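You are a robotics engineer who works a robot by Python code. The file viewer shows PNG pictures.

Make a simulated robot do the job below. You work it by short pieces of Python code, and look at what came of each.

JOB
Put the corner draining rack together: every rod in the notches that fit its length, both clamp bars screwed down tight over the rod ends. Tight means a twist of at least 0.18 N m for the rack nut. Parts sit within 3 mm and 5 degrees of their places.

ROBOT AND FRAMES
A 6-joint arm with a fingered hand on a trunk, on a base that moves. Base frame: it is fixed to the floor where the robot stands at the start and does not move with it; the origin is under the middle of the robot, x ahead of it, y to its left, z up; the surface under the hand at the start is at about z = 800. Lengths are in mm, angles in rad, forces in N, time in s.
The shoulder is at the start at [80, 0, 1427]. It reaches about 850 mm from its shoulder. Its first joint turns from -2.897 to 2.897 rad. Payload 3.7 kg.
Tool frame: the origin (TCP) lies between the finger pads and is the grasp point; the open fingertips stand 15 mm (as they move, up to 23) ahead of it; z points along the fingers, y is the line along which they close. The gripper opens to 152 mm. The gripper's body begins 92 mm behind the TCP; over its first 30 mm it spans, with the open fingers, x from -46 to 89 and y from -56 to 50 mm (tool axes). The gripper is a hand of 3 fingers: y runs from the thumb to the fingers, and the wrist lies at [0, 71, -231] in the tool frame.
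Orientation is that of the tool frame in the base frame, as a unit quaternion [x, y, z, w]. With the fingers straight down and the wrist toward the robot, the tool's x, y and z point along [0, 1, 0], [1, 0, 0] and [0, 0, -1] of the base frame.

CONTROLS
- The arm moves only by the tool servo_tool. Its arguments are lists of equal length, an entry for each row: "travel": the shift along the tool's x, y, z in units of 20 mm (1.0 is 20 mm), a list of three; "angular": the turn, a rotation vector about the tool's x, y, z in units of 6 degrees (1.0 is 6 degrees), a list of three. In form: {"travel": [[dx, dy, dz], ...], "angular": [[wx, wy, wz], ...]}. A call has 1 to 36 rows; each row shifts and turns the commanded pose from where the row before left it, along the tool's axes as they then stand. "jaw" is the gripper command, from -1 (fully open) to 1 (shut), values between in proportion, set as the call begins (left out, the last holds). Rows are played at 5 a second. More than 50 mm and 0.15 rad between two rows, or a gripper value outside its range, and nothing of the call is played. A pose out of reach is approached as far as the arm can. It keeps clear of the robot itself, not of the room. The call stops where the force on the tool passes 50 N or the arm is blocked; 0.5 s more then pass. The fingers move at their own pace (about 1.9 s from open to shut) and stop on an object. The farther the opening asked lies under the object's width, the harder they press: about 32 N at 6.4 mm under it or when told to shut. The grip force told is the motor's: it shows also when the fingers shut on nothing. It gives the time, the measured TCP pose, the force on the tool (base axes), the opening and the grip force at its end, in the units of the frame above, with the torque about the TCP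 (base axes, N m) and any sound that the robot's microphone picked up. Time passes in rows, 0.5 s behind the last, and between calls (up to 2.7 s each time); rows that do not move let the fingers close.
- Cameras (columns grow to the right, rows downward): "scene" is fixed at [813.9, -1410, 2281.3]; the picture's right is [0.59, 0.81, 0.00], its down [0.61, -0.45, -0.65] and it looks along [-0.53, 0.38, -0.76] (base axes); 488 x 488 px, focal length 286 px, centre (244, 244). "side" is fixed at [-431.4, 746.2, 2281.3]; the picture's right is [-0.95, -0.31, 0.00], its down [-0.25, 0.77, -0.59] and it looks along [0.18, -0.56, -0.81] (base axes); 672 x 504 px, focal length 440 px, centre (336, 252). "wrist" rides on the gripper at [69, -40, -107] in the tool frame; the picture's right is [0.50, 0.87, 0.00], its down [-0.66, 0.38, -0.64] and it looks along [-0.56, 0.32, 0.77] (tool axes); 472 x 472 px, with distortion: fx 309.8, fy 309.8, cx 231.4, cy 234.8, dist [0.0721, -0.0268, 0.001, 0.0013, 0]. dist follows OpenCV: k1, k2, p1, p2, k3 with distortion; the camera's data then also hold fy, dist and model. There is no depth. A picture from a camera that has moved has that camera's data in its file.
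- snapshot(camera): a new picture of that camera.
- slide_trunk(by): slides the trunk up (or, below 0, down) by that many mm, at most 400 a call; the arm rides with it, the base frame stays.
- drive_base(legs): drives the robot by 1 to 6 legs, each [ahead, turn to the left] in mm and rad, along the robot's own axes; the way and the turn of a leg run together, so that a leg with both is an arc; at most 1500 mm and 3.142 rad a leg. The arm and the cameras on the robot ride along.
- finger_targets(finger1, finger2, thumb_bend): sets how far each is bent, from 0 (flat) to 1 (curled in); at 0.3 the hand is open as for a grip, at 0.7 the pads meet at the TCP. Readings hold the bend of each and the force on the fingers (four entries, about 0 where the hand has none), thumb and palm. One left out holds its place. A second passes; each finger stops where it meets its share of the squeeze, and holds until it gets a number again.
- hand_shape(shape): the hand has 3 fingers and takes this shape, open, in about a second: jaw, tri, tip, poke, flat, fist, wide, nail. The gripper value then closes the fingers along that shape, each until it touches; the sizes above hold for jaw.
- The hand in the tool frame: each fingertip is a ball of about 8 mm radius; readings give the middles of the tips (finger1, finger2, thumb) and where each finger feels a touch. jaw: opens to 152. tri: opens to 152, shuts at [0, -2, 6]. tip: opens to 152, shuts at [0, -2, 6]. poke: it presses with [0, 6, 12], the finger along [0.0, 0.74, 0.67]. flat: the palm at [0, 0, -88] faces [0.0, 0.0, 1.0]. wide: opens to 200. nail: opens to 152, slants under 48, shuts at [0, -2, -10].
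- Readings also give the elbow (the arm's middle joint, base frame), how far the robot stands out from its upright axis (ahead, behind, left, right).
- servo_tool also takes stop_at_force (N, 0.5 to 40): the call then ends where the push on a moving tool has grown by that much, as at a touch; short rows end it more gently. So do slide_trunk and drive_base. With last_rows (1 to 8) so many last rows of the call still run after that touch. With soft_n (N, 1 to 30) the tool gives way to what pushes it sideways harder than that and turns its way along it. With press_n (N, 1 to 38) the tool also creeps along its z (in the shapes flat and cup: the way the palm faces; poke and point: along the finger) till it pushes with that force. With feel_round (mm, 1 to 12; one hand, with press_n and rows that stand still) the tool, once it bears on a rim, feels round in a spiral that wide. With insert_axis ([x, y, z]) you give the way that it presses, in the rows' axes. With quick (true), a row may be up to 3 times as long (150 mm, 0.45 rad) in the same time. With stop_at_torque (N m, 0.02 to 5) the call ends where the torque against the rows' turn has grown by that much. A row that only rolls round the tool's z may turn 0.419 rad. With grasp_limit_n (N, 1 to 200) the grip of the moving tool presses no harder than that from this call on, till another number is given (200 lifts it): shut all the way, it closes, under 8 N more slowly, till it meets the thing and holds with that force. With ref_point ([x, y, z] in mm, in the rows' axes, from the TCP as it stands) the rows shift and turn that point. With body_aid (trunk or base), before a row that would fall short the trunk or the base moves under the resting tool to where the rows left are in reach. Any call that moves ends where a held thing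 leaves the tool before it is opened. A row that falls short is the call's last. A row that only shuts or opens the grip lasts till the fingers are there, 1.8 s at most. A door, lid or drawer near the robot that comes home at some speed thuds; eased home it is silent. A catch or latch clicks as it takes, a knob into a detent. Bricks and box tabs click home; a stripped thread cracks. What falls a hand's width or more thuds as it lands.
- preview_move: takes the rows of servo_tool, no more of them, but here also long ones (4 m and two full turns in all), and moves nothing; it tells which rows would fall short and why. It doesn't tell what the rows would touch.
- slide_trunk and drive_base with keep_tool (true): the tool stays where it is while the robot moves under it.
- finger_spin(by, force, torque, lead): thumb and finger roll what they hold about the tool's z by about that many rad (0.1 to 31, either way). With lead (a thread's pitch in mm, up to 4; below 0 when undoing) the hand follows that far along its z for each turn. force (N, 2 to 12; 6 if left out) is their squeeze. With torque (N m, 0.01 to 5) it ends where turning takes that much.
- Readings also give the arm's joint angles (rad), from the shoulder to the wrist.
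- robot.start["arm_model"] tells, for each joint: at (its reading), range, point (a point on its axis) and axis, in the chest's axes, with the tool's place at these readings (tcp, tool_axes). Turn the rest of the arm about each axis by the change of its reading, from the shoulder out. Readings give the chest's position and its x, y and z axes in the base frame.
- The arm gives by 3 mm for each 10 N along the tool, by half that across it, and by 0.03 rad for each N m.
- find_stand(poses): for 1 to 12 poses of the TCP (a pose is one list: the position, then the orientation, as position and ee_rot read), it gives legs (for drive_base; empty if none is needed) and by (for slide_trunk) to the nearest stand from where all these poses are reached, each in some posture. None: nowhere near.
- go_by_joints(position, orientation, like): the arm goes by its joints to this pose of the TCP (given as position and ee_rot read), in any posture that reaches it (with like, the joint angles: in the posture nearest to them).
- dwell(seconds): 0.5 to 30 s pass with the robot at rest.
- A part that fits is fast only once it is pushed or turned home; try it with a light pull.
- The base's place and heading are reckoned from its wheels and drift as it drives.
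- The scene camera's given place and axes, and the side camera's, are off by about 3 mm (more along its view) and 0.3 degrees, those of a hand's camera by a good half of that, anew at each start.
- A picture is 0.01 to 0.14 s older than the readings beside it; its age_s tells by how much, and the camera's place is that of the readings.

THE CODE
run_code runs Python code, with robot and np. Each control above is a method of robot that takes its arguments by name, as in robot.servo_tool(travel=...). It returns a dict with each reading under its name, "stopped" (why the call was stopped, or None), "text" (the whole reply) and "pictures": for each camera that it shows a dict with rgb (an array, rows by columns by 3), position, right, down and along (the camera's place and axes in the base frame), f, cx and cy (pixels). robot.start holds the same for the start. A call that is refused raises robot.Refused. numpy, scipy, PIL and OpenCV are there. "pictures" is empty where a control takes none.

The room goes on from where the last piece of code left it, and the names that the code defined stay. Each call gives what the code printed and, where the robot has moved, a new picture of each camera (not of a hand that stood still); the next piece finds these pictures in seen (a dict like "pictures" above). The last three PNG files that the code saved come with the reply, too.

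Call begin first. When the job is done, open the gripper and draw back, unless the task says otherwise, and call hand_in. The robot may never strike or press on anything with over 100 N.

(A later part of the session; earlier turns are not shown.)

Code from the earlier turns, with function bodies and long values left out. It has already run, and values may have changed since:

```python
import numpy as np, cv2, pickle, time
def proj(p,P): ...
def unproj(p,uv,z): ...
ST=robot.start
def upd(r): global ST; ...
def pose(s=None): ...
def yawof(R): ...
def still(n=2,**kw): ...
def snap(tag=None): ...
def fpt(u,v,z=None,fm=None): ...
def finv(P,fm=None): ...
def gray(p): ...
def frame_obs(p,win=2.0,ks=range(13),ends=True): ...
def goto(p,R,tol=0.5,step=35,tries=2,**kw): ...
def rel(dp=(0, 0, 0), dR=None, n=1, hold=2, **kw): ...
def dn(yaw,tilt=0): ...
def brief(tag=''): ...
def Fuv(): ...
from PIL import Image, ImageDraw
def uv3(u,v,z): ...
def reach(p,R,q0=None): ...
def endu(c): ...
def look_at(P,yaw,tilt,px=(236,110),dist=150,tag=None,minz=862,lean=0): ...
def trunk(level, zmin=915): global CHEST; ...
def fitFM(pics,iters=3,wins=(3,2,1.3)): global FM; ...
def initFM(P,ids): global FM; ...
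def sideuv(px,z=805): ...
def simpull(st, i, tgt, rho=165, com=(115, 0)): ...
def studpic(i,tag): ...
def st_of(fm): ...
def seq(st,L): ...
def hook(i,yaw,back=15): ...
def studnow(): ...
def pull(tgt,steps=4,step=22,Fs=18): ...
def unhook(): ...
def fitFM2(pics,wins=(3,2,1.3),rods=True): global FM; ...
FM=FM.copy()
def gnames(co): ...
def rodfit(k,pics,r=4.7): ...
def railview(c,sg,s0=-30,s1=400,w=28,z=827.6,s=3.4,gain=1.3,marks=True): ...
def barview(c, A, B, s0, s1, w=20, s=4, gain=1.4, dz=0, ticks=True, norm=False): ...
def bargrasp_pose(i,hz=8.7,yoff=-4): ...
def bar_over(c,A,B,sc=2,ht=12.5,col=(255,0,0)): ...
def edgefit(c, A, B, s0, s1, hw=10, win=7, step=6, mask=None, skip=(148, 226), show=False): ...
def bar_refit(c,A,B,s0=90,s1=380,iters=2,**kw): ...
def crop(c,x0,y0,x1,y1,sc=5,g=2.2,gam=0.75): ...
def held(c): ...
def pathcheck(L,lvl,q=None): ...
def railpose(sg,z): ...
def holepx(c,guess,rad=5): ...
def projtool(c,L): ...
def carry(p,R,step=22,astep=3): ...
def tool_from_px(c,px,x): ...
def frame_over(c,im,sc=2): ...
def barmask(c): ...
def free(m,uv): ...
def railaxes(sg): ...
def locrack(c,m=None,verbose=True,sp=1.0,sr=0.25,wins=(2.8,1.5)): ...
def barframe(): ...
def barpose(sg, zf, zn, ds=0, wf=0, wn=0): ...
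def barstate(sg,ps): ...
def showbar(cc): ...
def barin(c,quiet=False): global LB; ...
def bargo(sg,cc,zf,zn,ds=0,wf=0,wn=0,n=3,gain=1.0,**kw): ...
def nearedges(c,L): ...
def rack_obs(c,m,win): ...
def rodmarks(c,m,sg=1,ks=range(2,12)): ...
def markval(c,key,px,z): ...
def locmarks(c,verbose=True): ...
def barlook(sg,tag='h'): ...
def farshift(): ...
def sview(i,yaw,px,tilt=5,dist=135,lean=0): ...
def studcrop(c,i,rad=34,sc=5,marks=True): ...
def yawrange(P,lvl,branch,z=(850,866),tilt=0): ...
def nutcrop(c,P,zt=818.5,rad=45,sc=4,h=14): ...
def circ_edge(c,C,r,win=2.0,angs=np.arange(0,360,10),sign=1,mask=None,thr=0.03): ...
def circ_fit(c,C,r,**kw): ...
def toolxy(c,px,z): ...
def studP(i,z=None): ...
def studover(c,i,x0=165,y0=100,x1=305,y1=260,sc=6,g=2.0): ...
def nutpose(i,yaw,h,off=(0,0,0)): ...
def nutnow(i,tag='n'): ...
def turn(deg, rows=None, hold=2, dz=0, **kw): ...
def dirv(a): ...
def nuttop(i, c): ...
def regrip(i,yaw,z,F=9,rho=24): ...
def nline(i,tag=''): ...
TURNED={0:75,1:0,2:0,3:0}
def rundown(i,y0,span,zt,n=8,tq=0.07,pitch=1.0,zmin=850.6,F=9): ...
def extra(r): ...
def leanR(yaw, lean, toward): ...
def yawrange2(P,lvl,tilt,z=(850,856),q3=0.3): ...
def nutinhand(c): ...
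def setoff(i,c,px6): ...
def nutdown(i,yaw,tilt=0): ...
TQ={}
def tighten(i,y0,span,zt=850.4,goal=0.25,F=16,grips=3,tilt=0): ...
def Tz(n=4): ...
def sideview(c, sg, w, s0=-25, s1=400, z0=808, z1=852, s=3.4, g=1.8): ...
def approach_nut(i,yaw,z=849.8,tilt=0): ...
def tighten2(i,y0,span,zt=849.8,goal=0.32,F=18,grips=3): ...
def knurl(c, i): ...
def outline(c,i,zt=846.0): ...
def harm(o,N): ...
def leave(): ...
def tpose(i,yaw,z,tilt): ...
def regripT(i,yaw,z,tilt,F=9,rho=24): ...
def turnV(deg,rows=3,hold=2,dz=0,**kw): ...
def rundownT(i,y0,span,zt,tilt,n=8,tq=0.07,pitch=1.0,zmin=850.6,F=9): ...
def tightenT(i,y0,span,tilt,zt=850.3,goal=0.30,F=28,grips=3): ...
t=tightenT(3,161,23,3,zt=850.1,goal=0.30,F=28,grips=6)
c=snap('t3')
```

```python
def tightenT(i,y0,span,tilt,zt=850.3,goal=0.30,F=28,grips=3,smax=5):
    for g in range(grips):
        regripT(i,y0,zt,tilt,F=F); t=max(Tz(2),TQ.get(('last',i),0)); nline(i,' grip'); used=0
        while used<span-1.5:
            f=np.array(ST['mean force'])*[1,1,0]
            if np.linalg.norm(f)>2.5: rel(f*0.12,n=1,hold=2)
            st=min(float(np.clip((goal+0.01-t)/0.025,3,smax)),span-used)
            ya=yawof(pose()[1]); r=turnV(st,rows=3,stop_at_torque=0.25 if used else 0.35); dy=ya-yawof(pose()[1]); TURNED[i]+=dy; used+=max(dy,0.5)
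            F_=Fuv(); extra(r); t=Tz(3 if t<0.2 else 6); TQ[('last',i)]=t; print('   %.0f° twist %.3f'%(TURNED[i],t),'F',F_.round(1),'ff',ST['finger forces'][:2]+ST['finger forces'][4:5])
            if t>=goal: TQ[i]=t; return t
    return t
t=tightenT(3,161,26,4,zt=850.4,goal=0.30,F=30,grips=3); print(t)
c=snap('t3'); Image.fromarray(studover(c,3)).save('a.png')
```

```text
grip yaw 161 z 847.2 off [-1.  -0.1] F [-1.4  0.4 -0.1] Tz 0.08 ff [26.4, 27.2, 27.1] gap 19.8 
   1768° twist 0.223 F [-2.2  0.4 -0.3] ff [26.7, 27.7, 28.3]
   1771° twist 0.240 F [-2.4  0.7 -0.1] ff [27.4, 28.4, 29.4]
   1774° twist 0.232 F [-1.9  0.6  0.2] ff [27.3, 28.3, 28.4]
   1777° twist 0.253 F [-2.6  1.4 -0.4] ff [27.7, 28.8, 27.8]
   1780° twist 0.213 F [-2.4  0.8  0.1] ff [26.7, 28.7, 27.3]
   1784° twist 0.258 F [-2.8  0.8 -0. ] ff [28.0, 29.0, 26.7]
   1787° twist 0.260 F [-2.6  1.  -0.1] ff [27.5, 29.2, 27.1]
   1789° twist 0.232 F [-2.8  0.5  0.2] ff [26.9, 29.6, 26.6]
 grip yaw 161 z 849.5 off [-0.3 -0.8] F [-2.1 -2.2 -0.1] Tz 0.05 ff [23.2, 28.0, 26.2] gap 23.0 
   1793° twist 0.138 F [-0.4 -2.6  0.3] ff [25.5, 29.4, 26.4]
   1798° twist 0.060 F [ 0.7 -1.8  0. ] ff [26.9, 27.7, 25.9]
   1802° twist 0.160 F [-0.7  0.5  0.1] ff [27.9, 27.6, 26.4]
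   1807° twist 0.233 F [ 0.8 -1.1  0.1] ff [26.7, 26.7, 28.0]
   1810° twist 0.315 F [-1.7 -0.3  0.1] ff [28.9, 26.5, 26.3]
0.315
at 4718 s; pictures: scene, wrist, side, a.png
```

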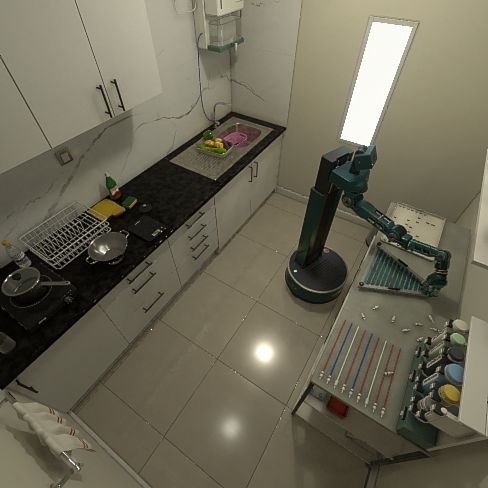

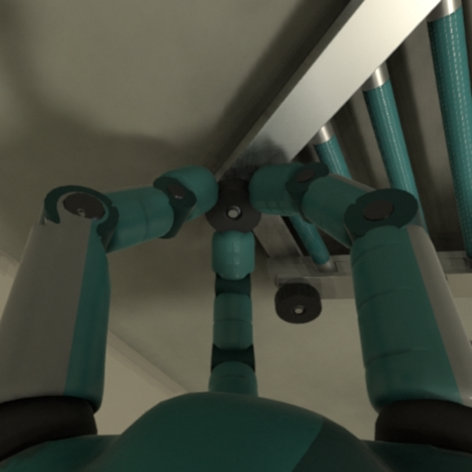

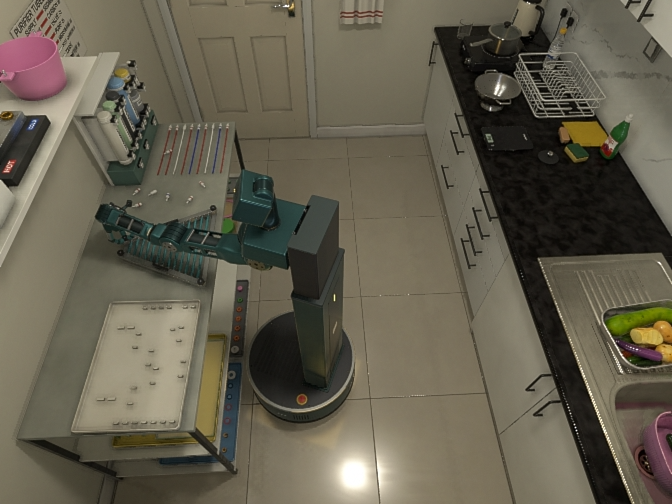

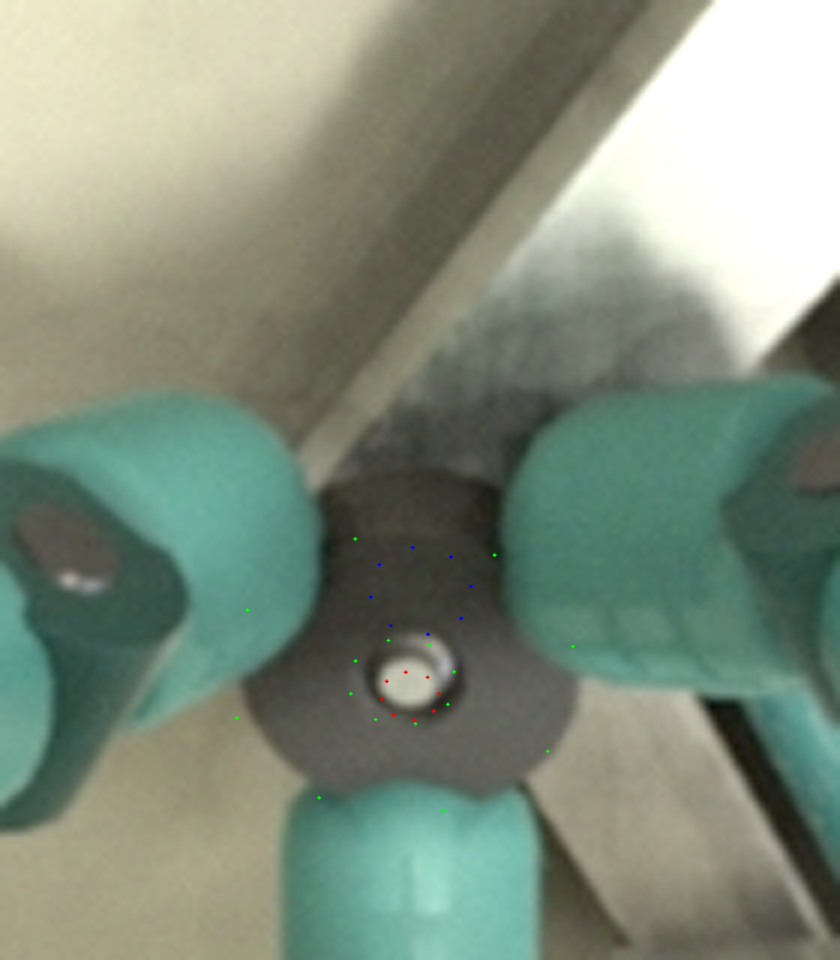

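```python
r=turnV(1.2,rows=2,stop_at_torque=0.08); extra(r); print('twist',Tz(8)); nline(3)
leave(); brief()
for tl in (0,2,3): print(tl,[(y,reach(*tpose(1,y,850,tl))[0]) for y in range(168,126,-6)])
```

```text
twist 0.35875
 yaw 139 z 850.2 off [ 0.1 -0.9] F [-1.5 -2.1 -0.3] Tz 0.35 ff [29.4, 26.3, 28.2] gap 22.8 
 t4728 p [736.  -36.2 895.7] yaw 138.7 tilt 3.9 F [-0.4, 0.8, 0.4] T [0.02, -0.01, 0.03] gap 35.2 gf 0.0 q [-0.04  1.36  0.    0.65 -0.51 -1.42 -2.46] 
0 [(168, 0.0), (162, 0.0), (156, 0.0), (150, 0.0), (144, 0.0), (138, 0.0), (132, 0.0)]
2 [(168, 0.0), (162, 0.0), (156, 0.0), (150, 0.0), (144, 0.0), (138, 0.0), (132, 0.0)]
3 [(168, 0.0), (162, 0.0), (156, 0.0), (150, 0.0), (144, 0.0), (138, 0.0), (132, 0.0)]
at 4728 s; pictures: scene, wrist, side
```

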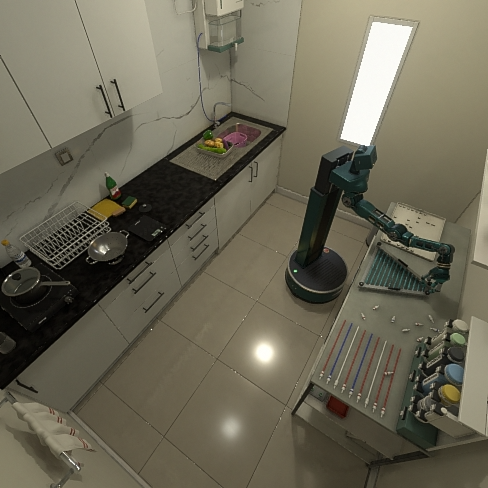

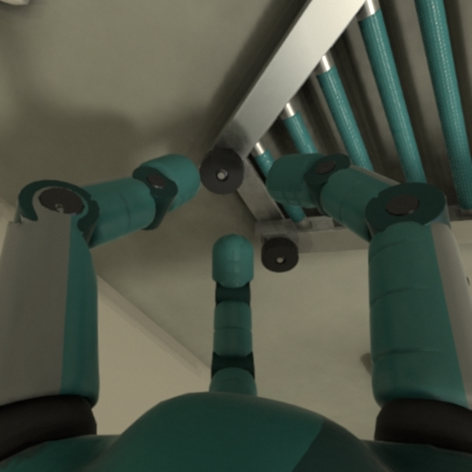

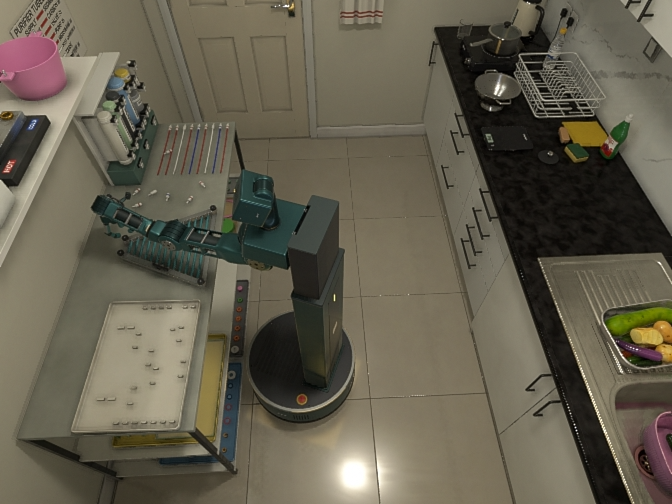

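```python
c=approach_nut(1,164,z=849.9); brief()
Image.fromarray(studover(c,1)).save('a.png')
```

```text
nut top, side offset [845.18  -1.23  12.82] tcp z 849.5
 t4737 p [720.9  36.2 849.2] yaw 164.1 tilt 0.4 F [0.1, -1.3, 0.0] T [0.0, -0.03, -0.03] gap 33.6 gf 0.1 q [-0.1   1.19  0.    0.88 -0.24 -1.42 -2.81]
at 4737 s; pictures: scene, wrist, side, a.png
```

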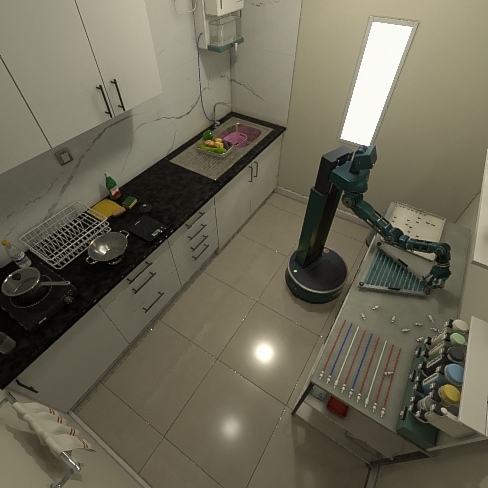

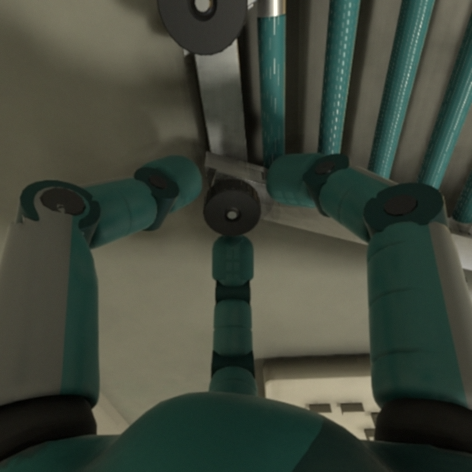

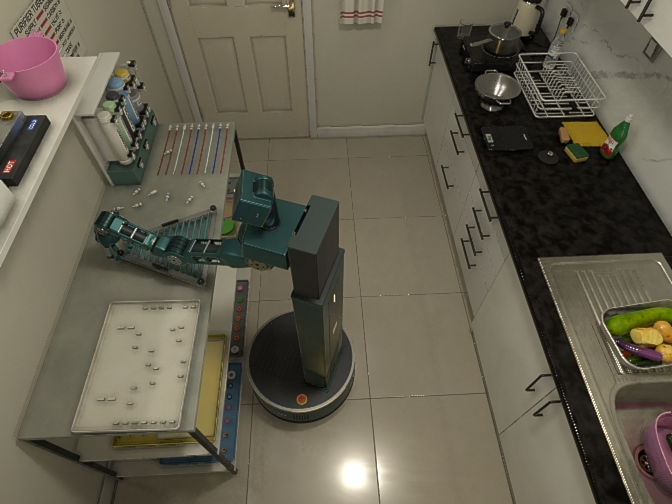

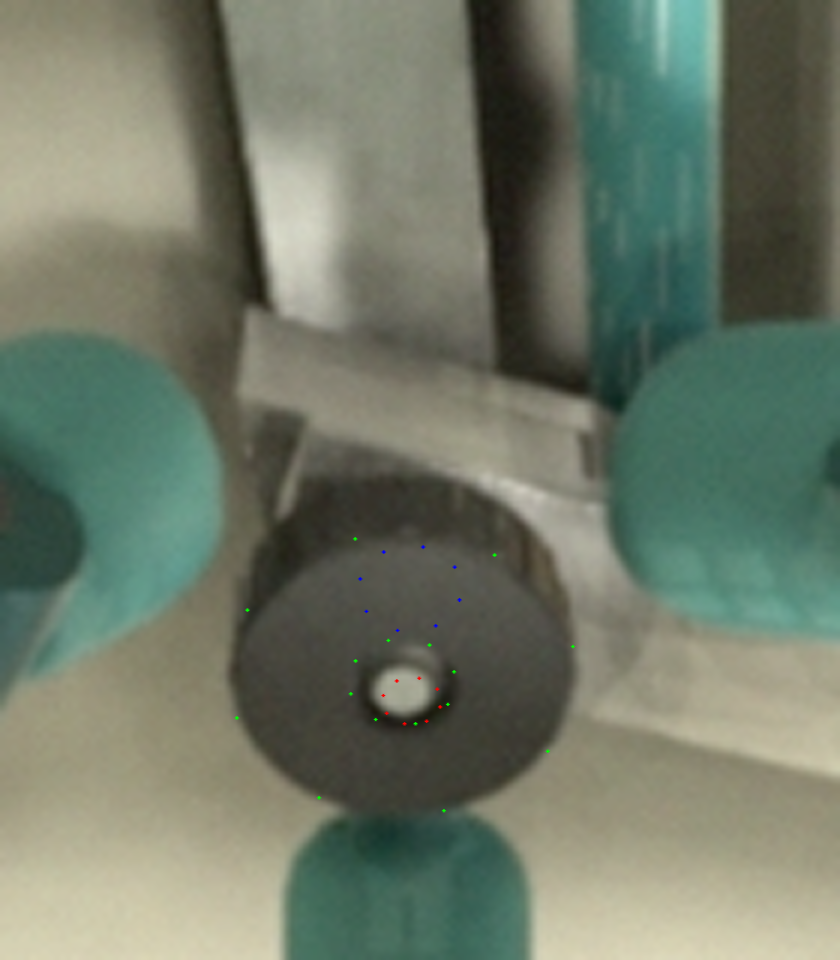

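```python
regripT(1,164,849.9,0,F=28); nline(1,'grip'); print('twist',Tz(3)); tot=0
for k in range(10):
    ya=yawof(pose()[1]); r=turnV(1.6,rows=2,stop_at_torque=0.2); tot+=ya-yawof(pose()[1]); extra(r); t=Tz(5); print('%.1f° twist %.3f'%(tot,t),Fuv().round(1))
    if t>0.285: break
```

```text
grip yaw 164 z 848.9 off [0.4 0.3] F [ 0.3 -0.4  0. ] Tz 0.02 ff [24.2, 24.1, 26.0] gap 21.3 
twist 0.0
1.2° twist 0.050 [ 1.9 -0.9  0.2]
2.6° twist 0.162 [ 0.8 -2.1  0. ]
4.2° twist 0.214 [ 2.8 -2.1  0.3]
6.0° twist 0.248 [ 3.  -1.3 -0.2]
7.1° twist 0.330 [2.1 0.9 0.1]
at 4762 s; pictures: scene, wrist, side
```

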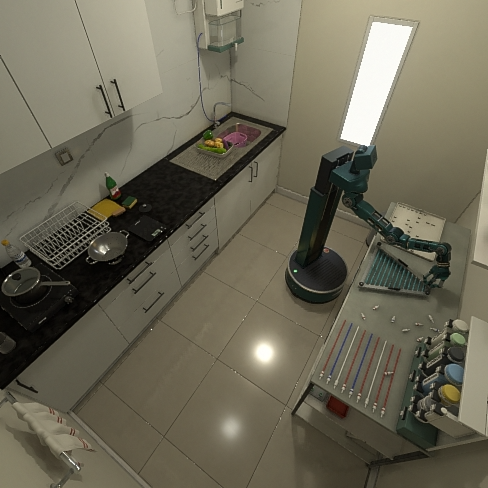

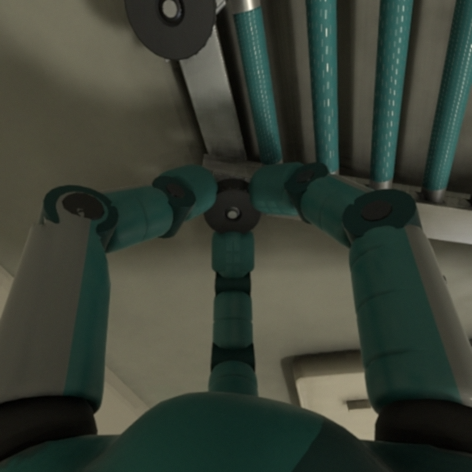

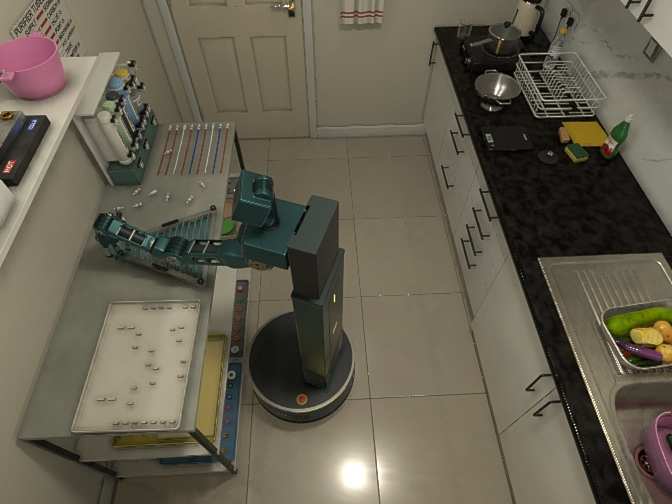

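```python
leave(); goto(uv3(640,-215,925),dn(157,0),tries=1); trunk(-60); still(9,jaw=-1); brief()
```

```text
trunk [-0.7, -0.9, 1237.6] [-600.0, 240.0] tool z 1084.0
 t4774 p [ 674.5   30.4 1085.6] yaw 156.9 tilt 0.3 F [1.4, -0.5, -0.8] T [0.0, 0.04, 0.02] gap 150.7 gf 0.1 q [-0.11  1.21  0.    1.19 -0.33 -1.76 -2.8 ] 
at 4774 s; pictures: scene, wrist, side
```

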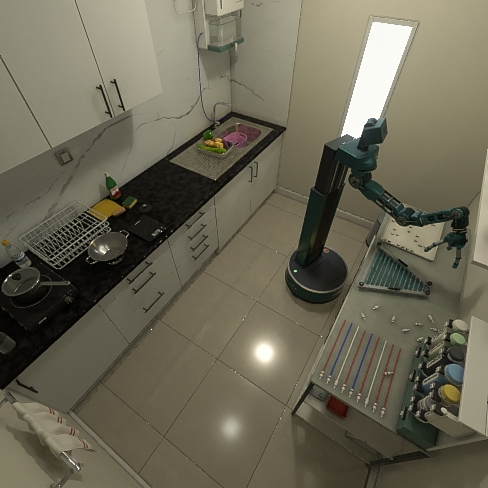

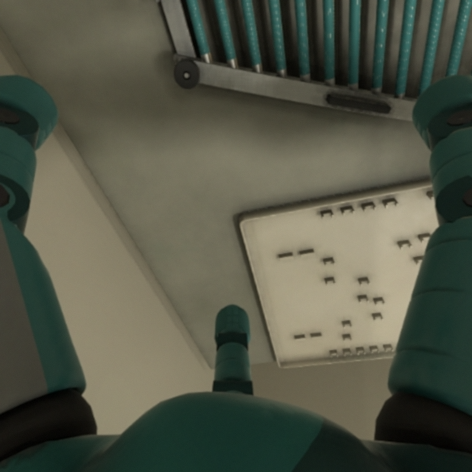

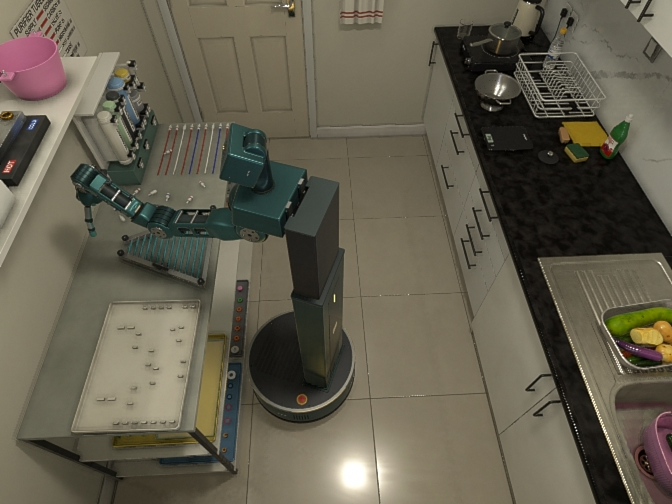

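```python
goto(uv3(600,-215,1040),dn(155,0),tries=1); trunk(20); brief()
V=[]
for (u,v,yaw,d) in [(600,-262,152,215),(500,-200,152,215),(500,-330,140,215),(410,-360,128,215),(410,-170,155,215)]:
    c=look_at(uv3(u,v,825),yaw,0,px=(236,140),dist=d,minz=885)
    if c is not None: V.append(c); brief()
ims=[cv2.resize(np.clip((c['rgb']/255*1.5)**0.85*255,0,255).astype(np.uint8)[:330],None,fx=1.6,fy=1.6,interpolation=cv2.INTER_CUBIC) for c in V]
while len(ims)<6: ims.append(ims[0]*0)
Image.fromarray(np.vstack([np.hstack(ims[0:2]),np.hstack(ims[2:4]),np.hstack(ims[4:6])])).save('a.png')
```

```text
trunk [1.0, -0.8, 1320.1] [-680.0, 160.0] tool z 1119.7
 t4776 p [ 637.8   17.9 1119.7] yaw 155.3 tilt 0.2 F [-0.4, 0.1, 0.8] T [-0.02, 0.03, 0.01] gap 150.7 gf 0.0 q [-0.1   1.    0.    1.47 -0.34 -1.84 -2.81] 
 t4778 p [657.6 -32.3 916. ] yaw 152.1 tilt 0.2 F [-0.3, -0.5, 0.2] T [0.02, -0.03, -0.03] gap 150.7 gf 0.1 q [-0.    0.74  0.    1.17 -0.32 -1.29 -2.66] 
 t4780 p [541.4  -7.7 914.6] yaw 151.6 tilt 0.1 F [1.3, -0.1, 0.6] T [-0.01, 0.0, 0.01] gap 150.7 gf 0.1 q [-0.07  0.41  0.    1.79 -0.35 -1.58 -2.7 ] 
 t4782 p [ 586.5 -130.8  916.9] yaw 139.9 tilt 0.3 F [-0.6, 0.0, 0.3] T [0.01, -0.01, 0.03] gap 150.7 gf 0.0 q [ 0.19  0.57  0.    1.5  -0.32 -1.45 -2.7 ] 
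 t4783 p [ 515.3 -193.3  916.6] yaw 127.9 tilt 0.6 F [-0.7, -0.4, -0.5] T [0.05, 0.01, 0.03] gap 150.7 gf 0.0 q [ 0.33  0.45  0.    1.73 -0.37 -1.56 -2.68] 
 t4785 p [444.7 -13.8 916.3] yaw 154.8 tilt 0.4 F [0.8, 0.0, 0.6] T [-0.04, 0.01, 0.01] gap 150.7 gf 0.1 q [-0.05  0.16  0.    2.18 -0.3  -1.7  -2.79]
at 4785 s; pictures: scene, wrist, side, a.png
```

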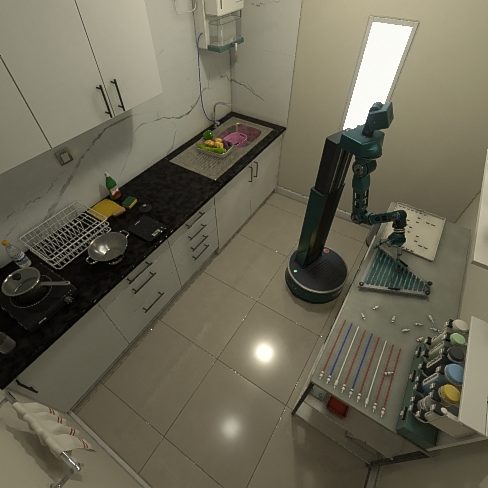

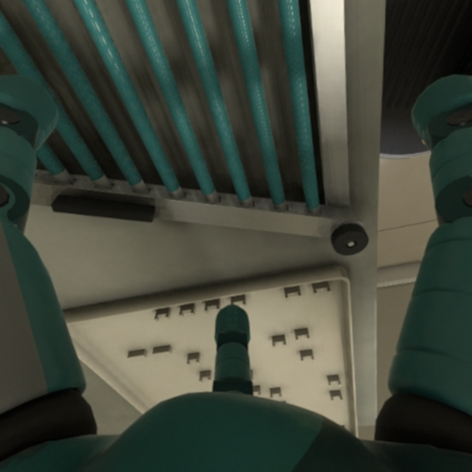

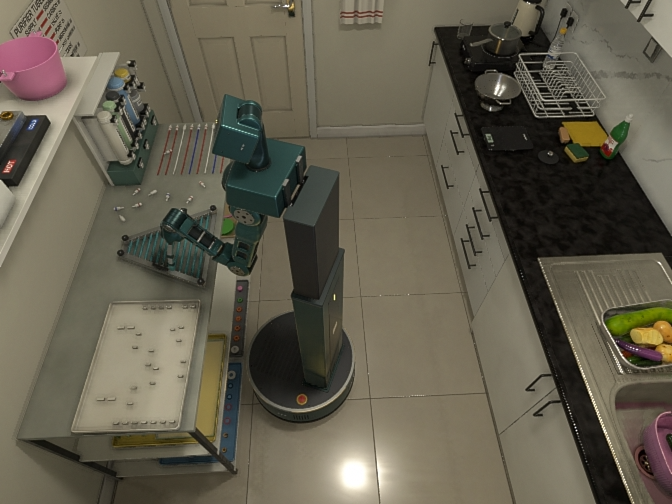

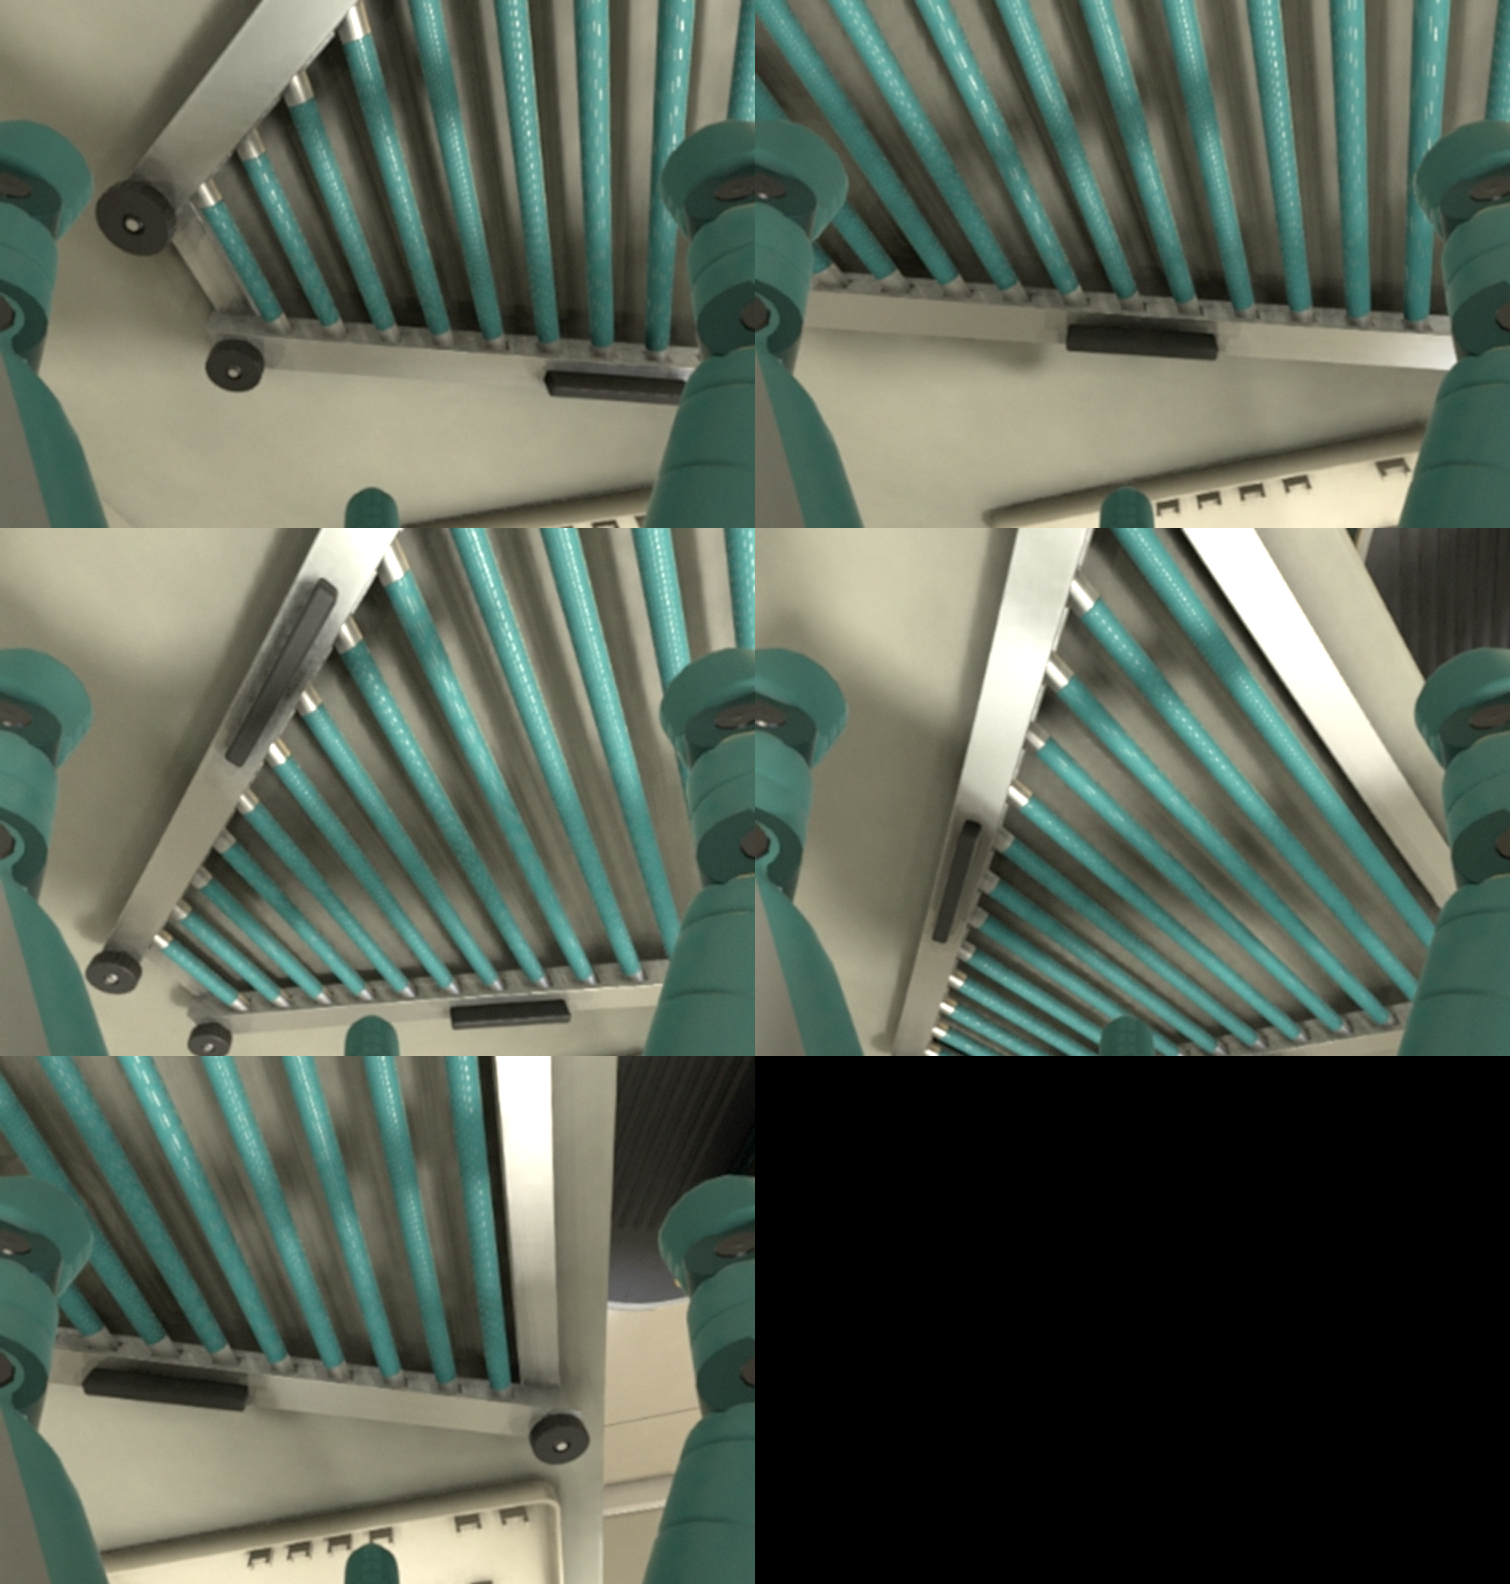

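```python
FM_old=FM.copy()
for (u,v,yaw,d) in [(385,-390,122,215),(590,-320,148,230)]:
    c=look_at(uv3(u,v,825),yaw,0,px=(236,110),dist=d,minz=885)
    if c is not None: V.append(c)
try:
    fitFM2(V)
except Exception as e: print('fit',e)
print(FM, FM_old)
VL=[locrack(c) for c in V]
O=[]
for c in VL:
    gray(c); O+=[(o[0],o[1],o[2],o[3],unproj(c,o[4],FM[3])) for o in frame_obs(c,2.5,ends=True)]
for k in range(13):
    a=[(finv(P)[1],finv(P)[0]-(k*FM[4]+du*FM[7]/2)) for t,kk,sg,du,P in O if t==0 and kk==k]
    e={s_:[s_*finv(P)[1]-(FM[5]-k*FM[6]) for t,kk,sg,du,P in O if t==1 and kk==k and sg==s_] for s_ in (1,-1)}
    a=np.array(a); ang=np.degrees(np.polyfit(a[:,0],a[:,1],1)[0]) if len(a)>3 else np.nan
    print(k,'n',len(a),'side %.2f'%np.median(a[:,1]) if len(a) else '','angle %.2f'%ang,'ends',[(len(x),round(float(np.median(x)),2)) if x else None for x in e.values()])
```

```text
FM [ 428.34 -115.56   17.43] n 8 3 rms 0.60 mm [[348.8, -74.4], [680.4, -247.7], [323.6, -448.9], [675.4, -321.5]]
[ 428.34 -115.56   17.43  827.3    25.02  178.38   11.01   11.4 ] [ 433.86 -111.82   21.08  827.3    25.02  178.38   11.01   11.4 ]
  loc lines 3 edges 0 dp(tool) [ 0.9   1.13 -0.31] [-0.07  0.06 -0.25] rms l 0.23 e 0.00
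  loc lines 5 edges 1 dp(tool) [-0.71 -0.78 -0.88] [ 0.19 -0.15 -0.02] rms l 0.60 e 0.01
few obs
  loc lines 0 edges 11 dp(tool) [-0.02  1.5   0.13] [-0.14 -0.01  2.84] rms l 0.00 e 0.17
  loc lines 2 edges 4 dp(tool) [ 1.   -1.42  0.42] [ 0.3   0.03 -0.09] rms l 0.23 e 0.37
  loc lines 0 edges 11 dp(tool) [0.13 1.33 0.1 ] [-0.11 -0.    3.03] rms l 0.00 e 0.16
  loc lines 2 edges 1 dp(tool) [-0.23 -0.17  0.05] [ 0.03 -0.01 -0.77] rms l 0.65 e 0.01
0 n 0  angle nan ends [None, None]
1 n 0  angle nan ends [None, None]
2 n 0  angle nan ends [None, None]
3 n 0  angle nan ends [None, None]
4 n 0  angle nan ends [None, None]
5 n 0  angle nan ends [None, None]
6 n 0  angle nan ends [(1, 1.01), None]
7 n 0  angle nan ends [None, None]
8 n 0  angle nan ends [None, (1, 1.03)]
9 n 2 side -1.99 angle nan ends [None, None]
10 n 3 side 0.00 angle nan ends [(1, -1.04), None]
11 n 2 side 0.77 angle nan ends [(2, -0.14), None]
12 n 1 side -1.20 angle nan ends [None, None]
at 4789 s; pictures: scene, wrist, side
```

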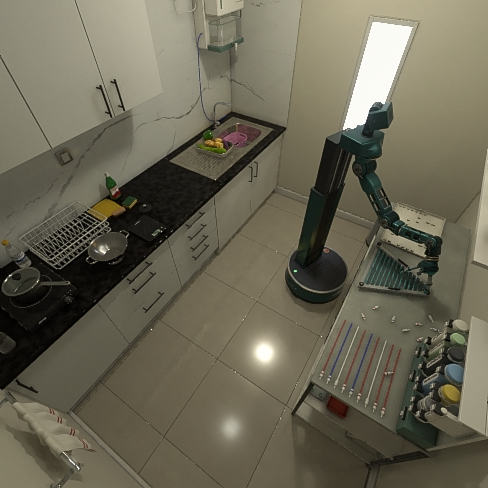

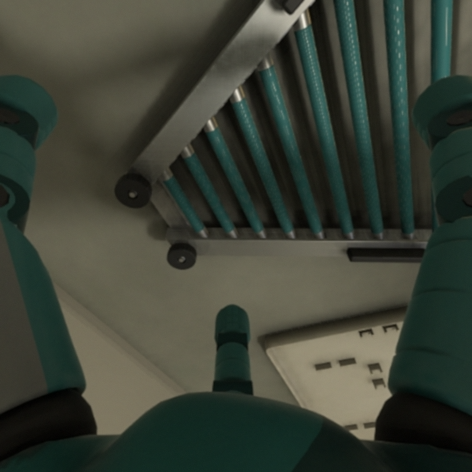

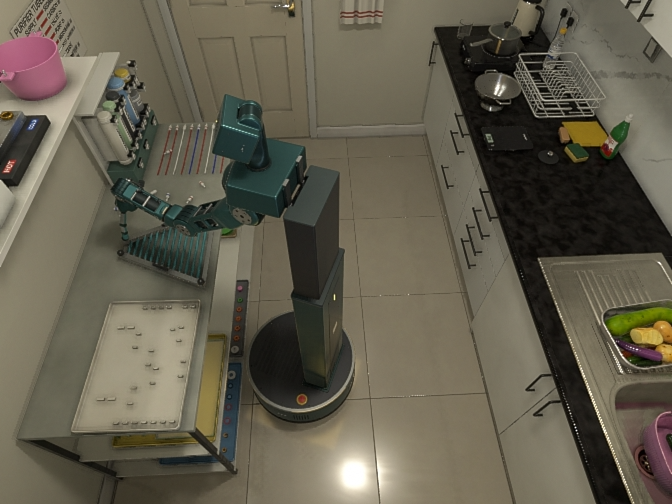

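```python
FM=FM_old.copy(); ZR=822.3; s=2.4
us=np.arange(-45,345,1/s); vs=np.arange(215,-215,-1/s); Ug,Vg=np.meshgrid(us,vs)
res={k:dict(side=[],l=[],r=[]) for k in range(13)}; tiles=[]
def teal(im):
    im=im.astype(float); return (im[...,1]-im[...,0])/(im.sum(-1)/3+8)
for c in V:
    uv=np.nan_to_num(proj(c,fpt(Ug,Vg,ZR)),nan=-10).astype(np.float32)
    im=cv2.remap(c['rgb'],uv[...,0],uv[...,1],cv2.INTER_CUBIC)
    ok=(uv[...,0]>62)&(uv[...,0]<408)&(uv[...,1]>3)&(uv[...,1]<295)
    t=teal(im); out=np.clip(im*1.5,0,255).astype(np.uint8)*ok[...,None].astype(np.uint8)
    for k in range(13):
        u0=k*FM[4]; half=FM[5]-k*FM[6]; j=np.where(np.abs(us-u0)<11)[0]
        for v0 in np.arange(-half+28,half-27,10):
            i=int(np.argmin(np.abs(vs-v0)))
            if ok[i,j].all():
                m=t[i,j]>0.25
                if 8*s<m.sum()<16*s: res[k]['side'].append((v0,us[j][m].mean()-u0))
        jj=np.where(np.abs(us-u0)<1.5)[0]
        for sg,key in ((1,'l'),(-1,'r')):
            ii=np.where((sg*vs>half-34)&(sg*vs<half))[0]
            if ok[np.ix_(ii,jj)].all():
                pr=t[np.ix_(ii,jj)].mean(1)>0.25
                if pr.any() and not pr.all():
                    # the sleeve's end as seen at the rod's top
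                    ve=(sg*vs[ii][pr]).max(); Pm=fpt(u0,sg*ve,ZR); d=Pm-c['position']; X=c['position']+d*((ZR+5-c['position'][2])/d[2]); res[k][key].append(sg*finv(X)[1]-half)
            cv2.circle(out,(int((u0-us[0])*s),int((vs[0]-sg*half)*s)),2,(255,0,0),-1)
    tiles.append(out)
for k in range(13):
    a=np.array(res[k]['side']); 
    print(k,'n',len(a),('side %.1f angle %.2f'%(np.median(a[:,1]),np.degrees(np.polyfit(a[:,0],a[:,1],1)[0]))) if len(a)>3 else '', 'left',np.round(res[k]['l'],1),'right',np.round(res[k]['r'],1))
Image.fromarray(np.hstack([tiles[1],tiles[3]])).save('a.png'); print(len(V))
```

```text
0 n 48 side 0.2 angle 0.15 left [-16.5] right [-19.6]
1 n 56 side 0.6 angle 0.24 left [-16.8] right [-18.2 -19.5]
2 n 79 side 0.6 angle 0.23 left [-17.5 -17.2] right [-18.2 -19.1]
3 n 84 side 0.8 angle 0.26 left [-18.7 -18.8 -18.4] right [-16.9 -17.8]
4 n 77 side 1.0 angle 0.17 left [-17.4 -17.6 -17.5] right [-18.1 -19. ]
5 n 64 side 0.7 angle 0.43 left [-19.4 -20.  -19.1] right [-17.4 -16.  -17. ]
6 n 76 side 0.9 angle 0.13 left [-19.3 -19.3 -20.3 -19.5 -19.9] right [-17.3 -15.6 -16.5]
7 n 65 side 0.1 angle 0.29 left [-19.2 -19.7 -19.9 -20.3] right [-17.3 -15.1 -16.9]
8 n 50 side 1.1 angle 0.08 left [-19.6 -19.7 -20.7 -20.2] right [-16.8 -15.1 -16.9 -16.9]
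9 n 38 side 0.0 angle 0.32 left [-19.6 -19.6 -20.2] right [-16.4 -15.5 -16.5]
10 n 27 side 0.2 angle 0.68 left [-19.9 -20.  -20.2] right [-16.2 -16.7 -16.5]
11 n 18 side -0.0 angle 0.67 left [-19.9 -20.2] right [-16.1 -16.7 -16.1]
12 n 12 side -0.1 angle 0.43 left [-19.8 -20.6] right [-16.1 -16.7 -16.1]
7
at 4789 s; pictures: a.png
```

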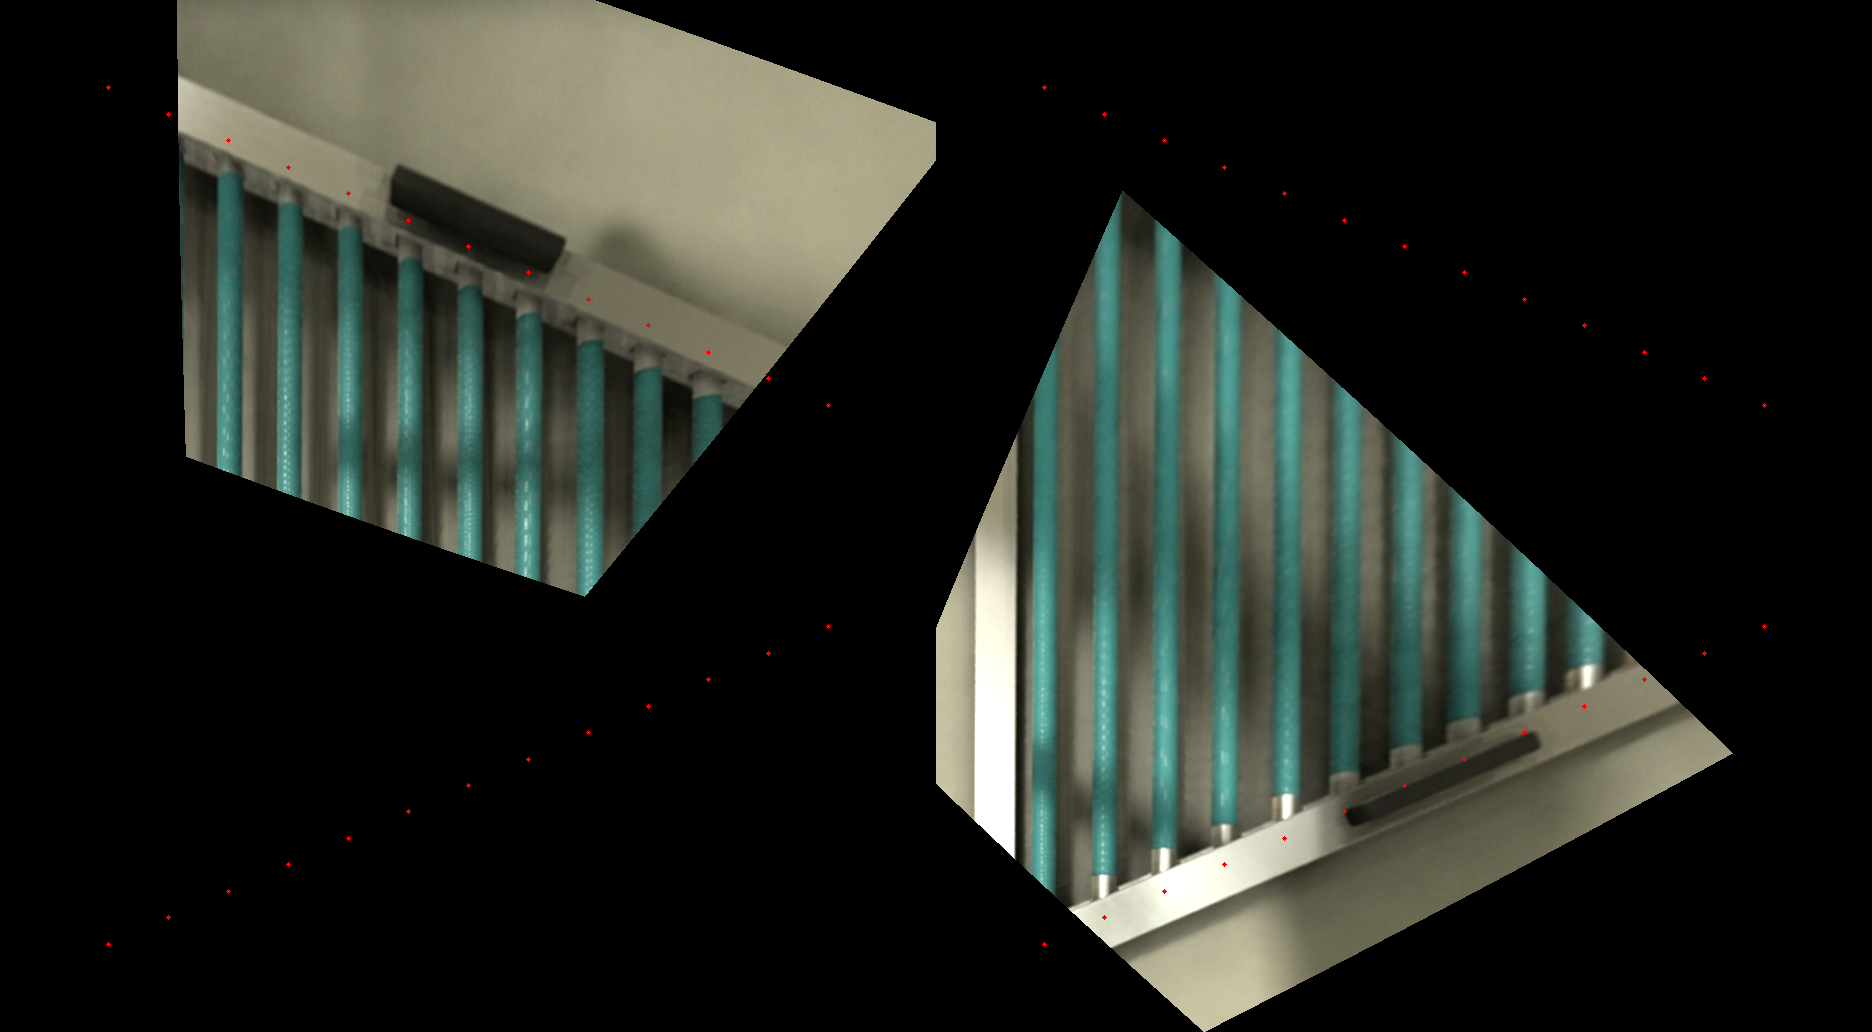

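```python
goto(uv3(560,-240,990),dn(150,0),tries=1); goto(uv3(520,0,1010),dn(175,0),tries=1); trunk(110); upd(robot.hand_shape(shape='jaw')); still(3,jaw=-1); brief()
now={k:robot.snapshot(camera=k)['pictures'][k]['rgb'] for k in ('side','scene')}
a=robot.start['pictures']['side']['rgb']; b=now['side']
f=lambda im,x0,y0,x1,y1,sc: cv2.resize(im[y0:y1,x0:x1],None,fx=sc,fy=sc,interpolation=cv2.INTER_CUBIC)
Image.fromarray(np.hstack([f(a,0,40,300,480,2.6),f(b,0,40,300,480,2.6)])).save('a.png')
a=robot.start['pictures']['scene']['rgb']; b=now['scene']
Image.fromarray(np.hstack([f(a,280,180,488,470,3.6),f(b,280,180,488,470,3.6)])).save('b.png')
```

```text
trunk [0.6, -0.1, 1408.8] [-770.0, 70.0] tool z 1099.9
 t4796 p [ 486.1  189.9 1101.4] yaw 175.1 tilt 0.2 F [1.5, -0.1, 0.0] T [-0.03, -0.01, 0.03] gap 150.7 gf 0.1 q [-0.53  0.55  0.    1.98 -0.41 -1.9  -2.78]
at 4796 s; pictures: scene, wrist, side, a.png, b.png
```

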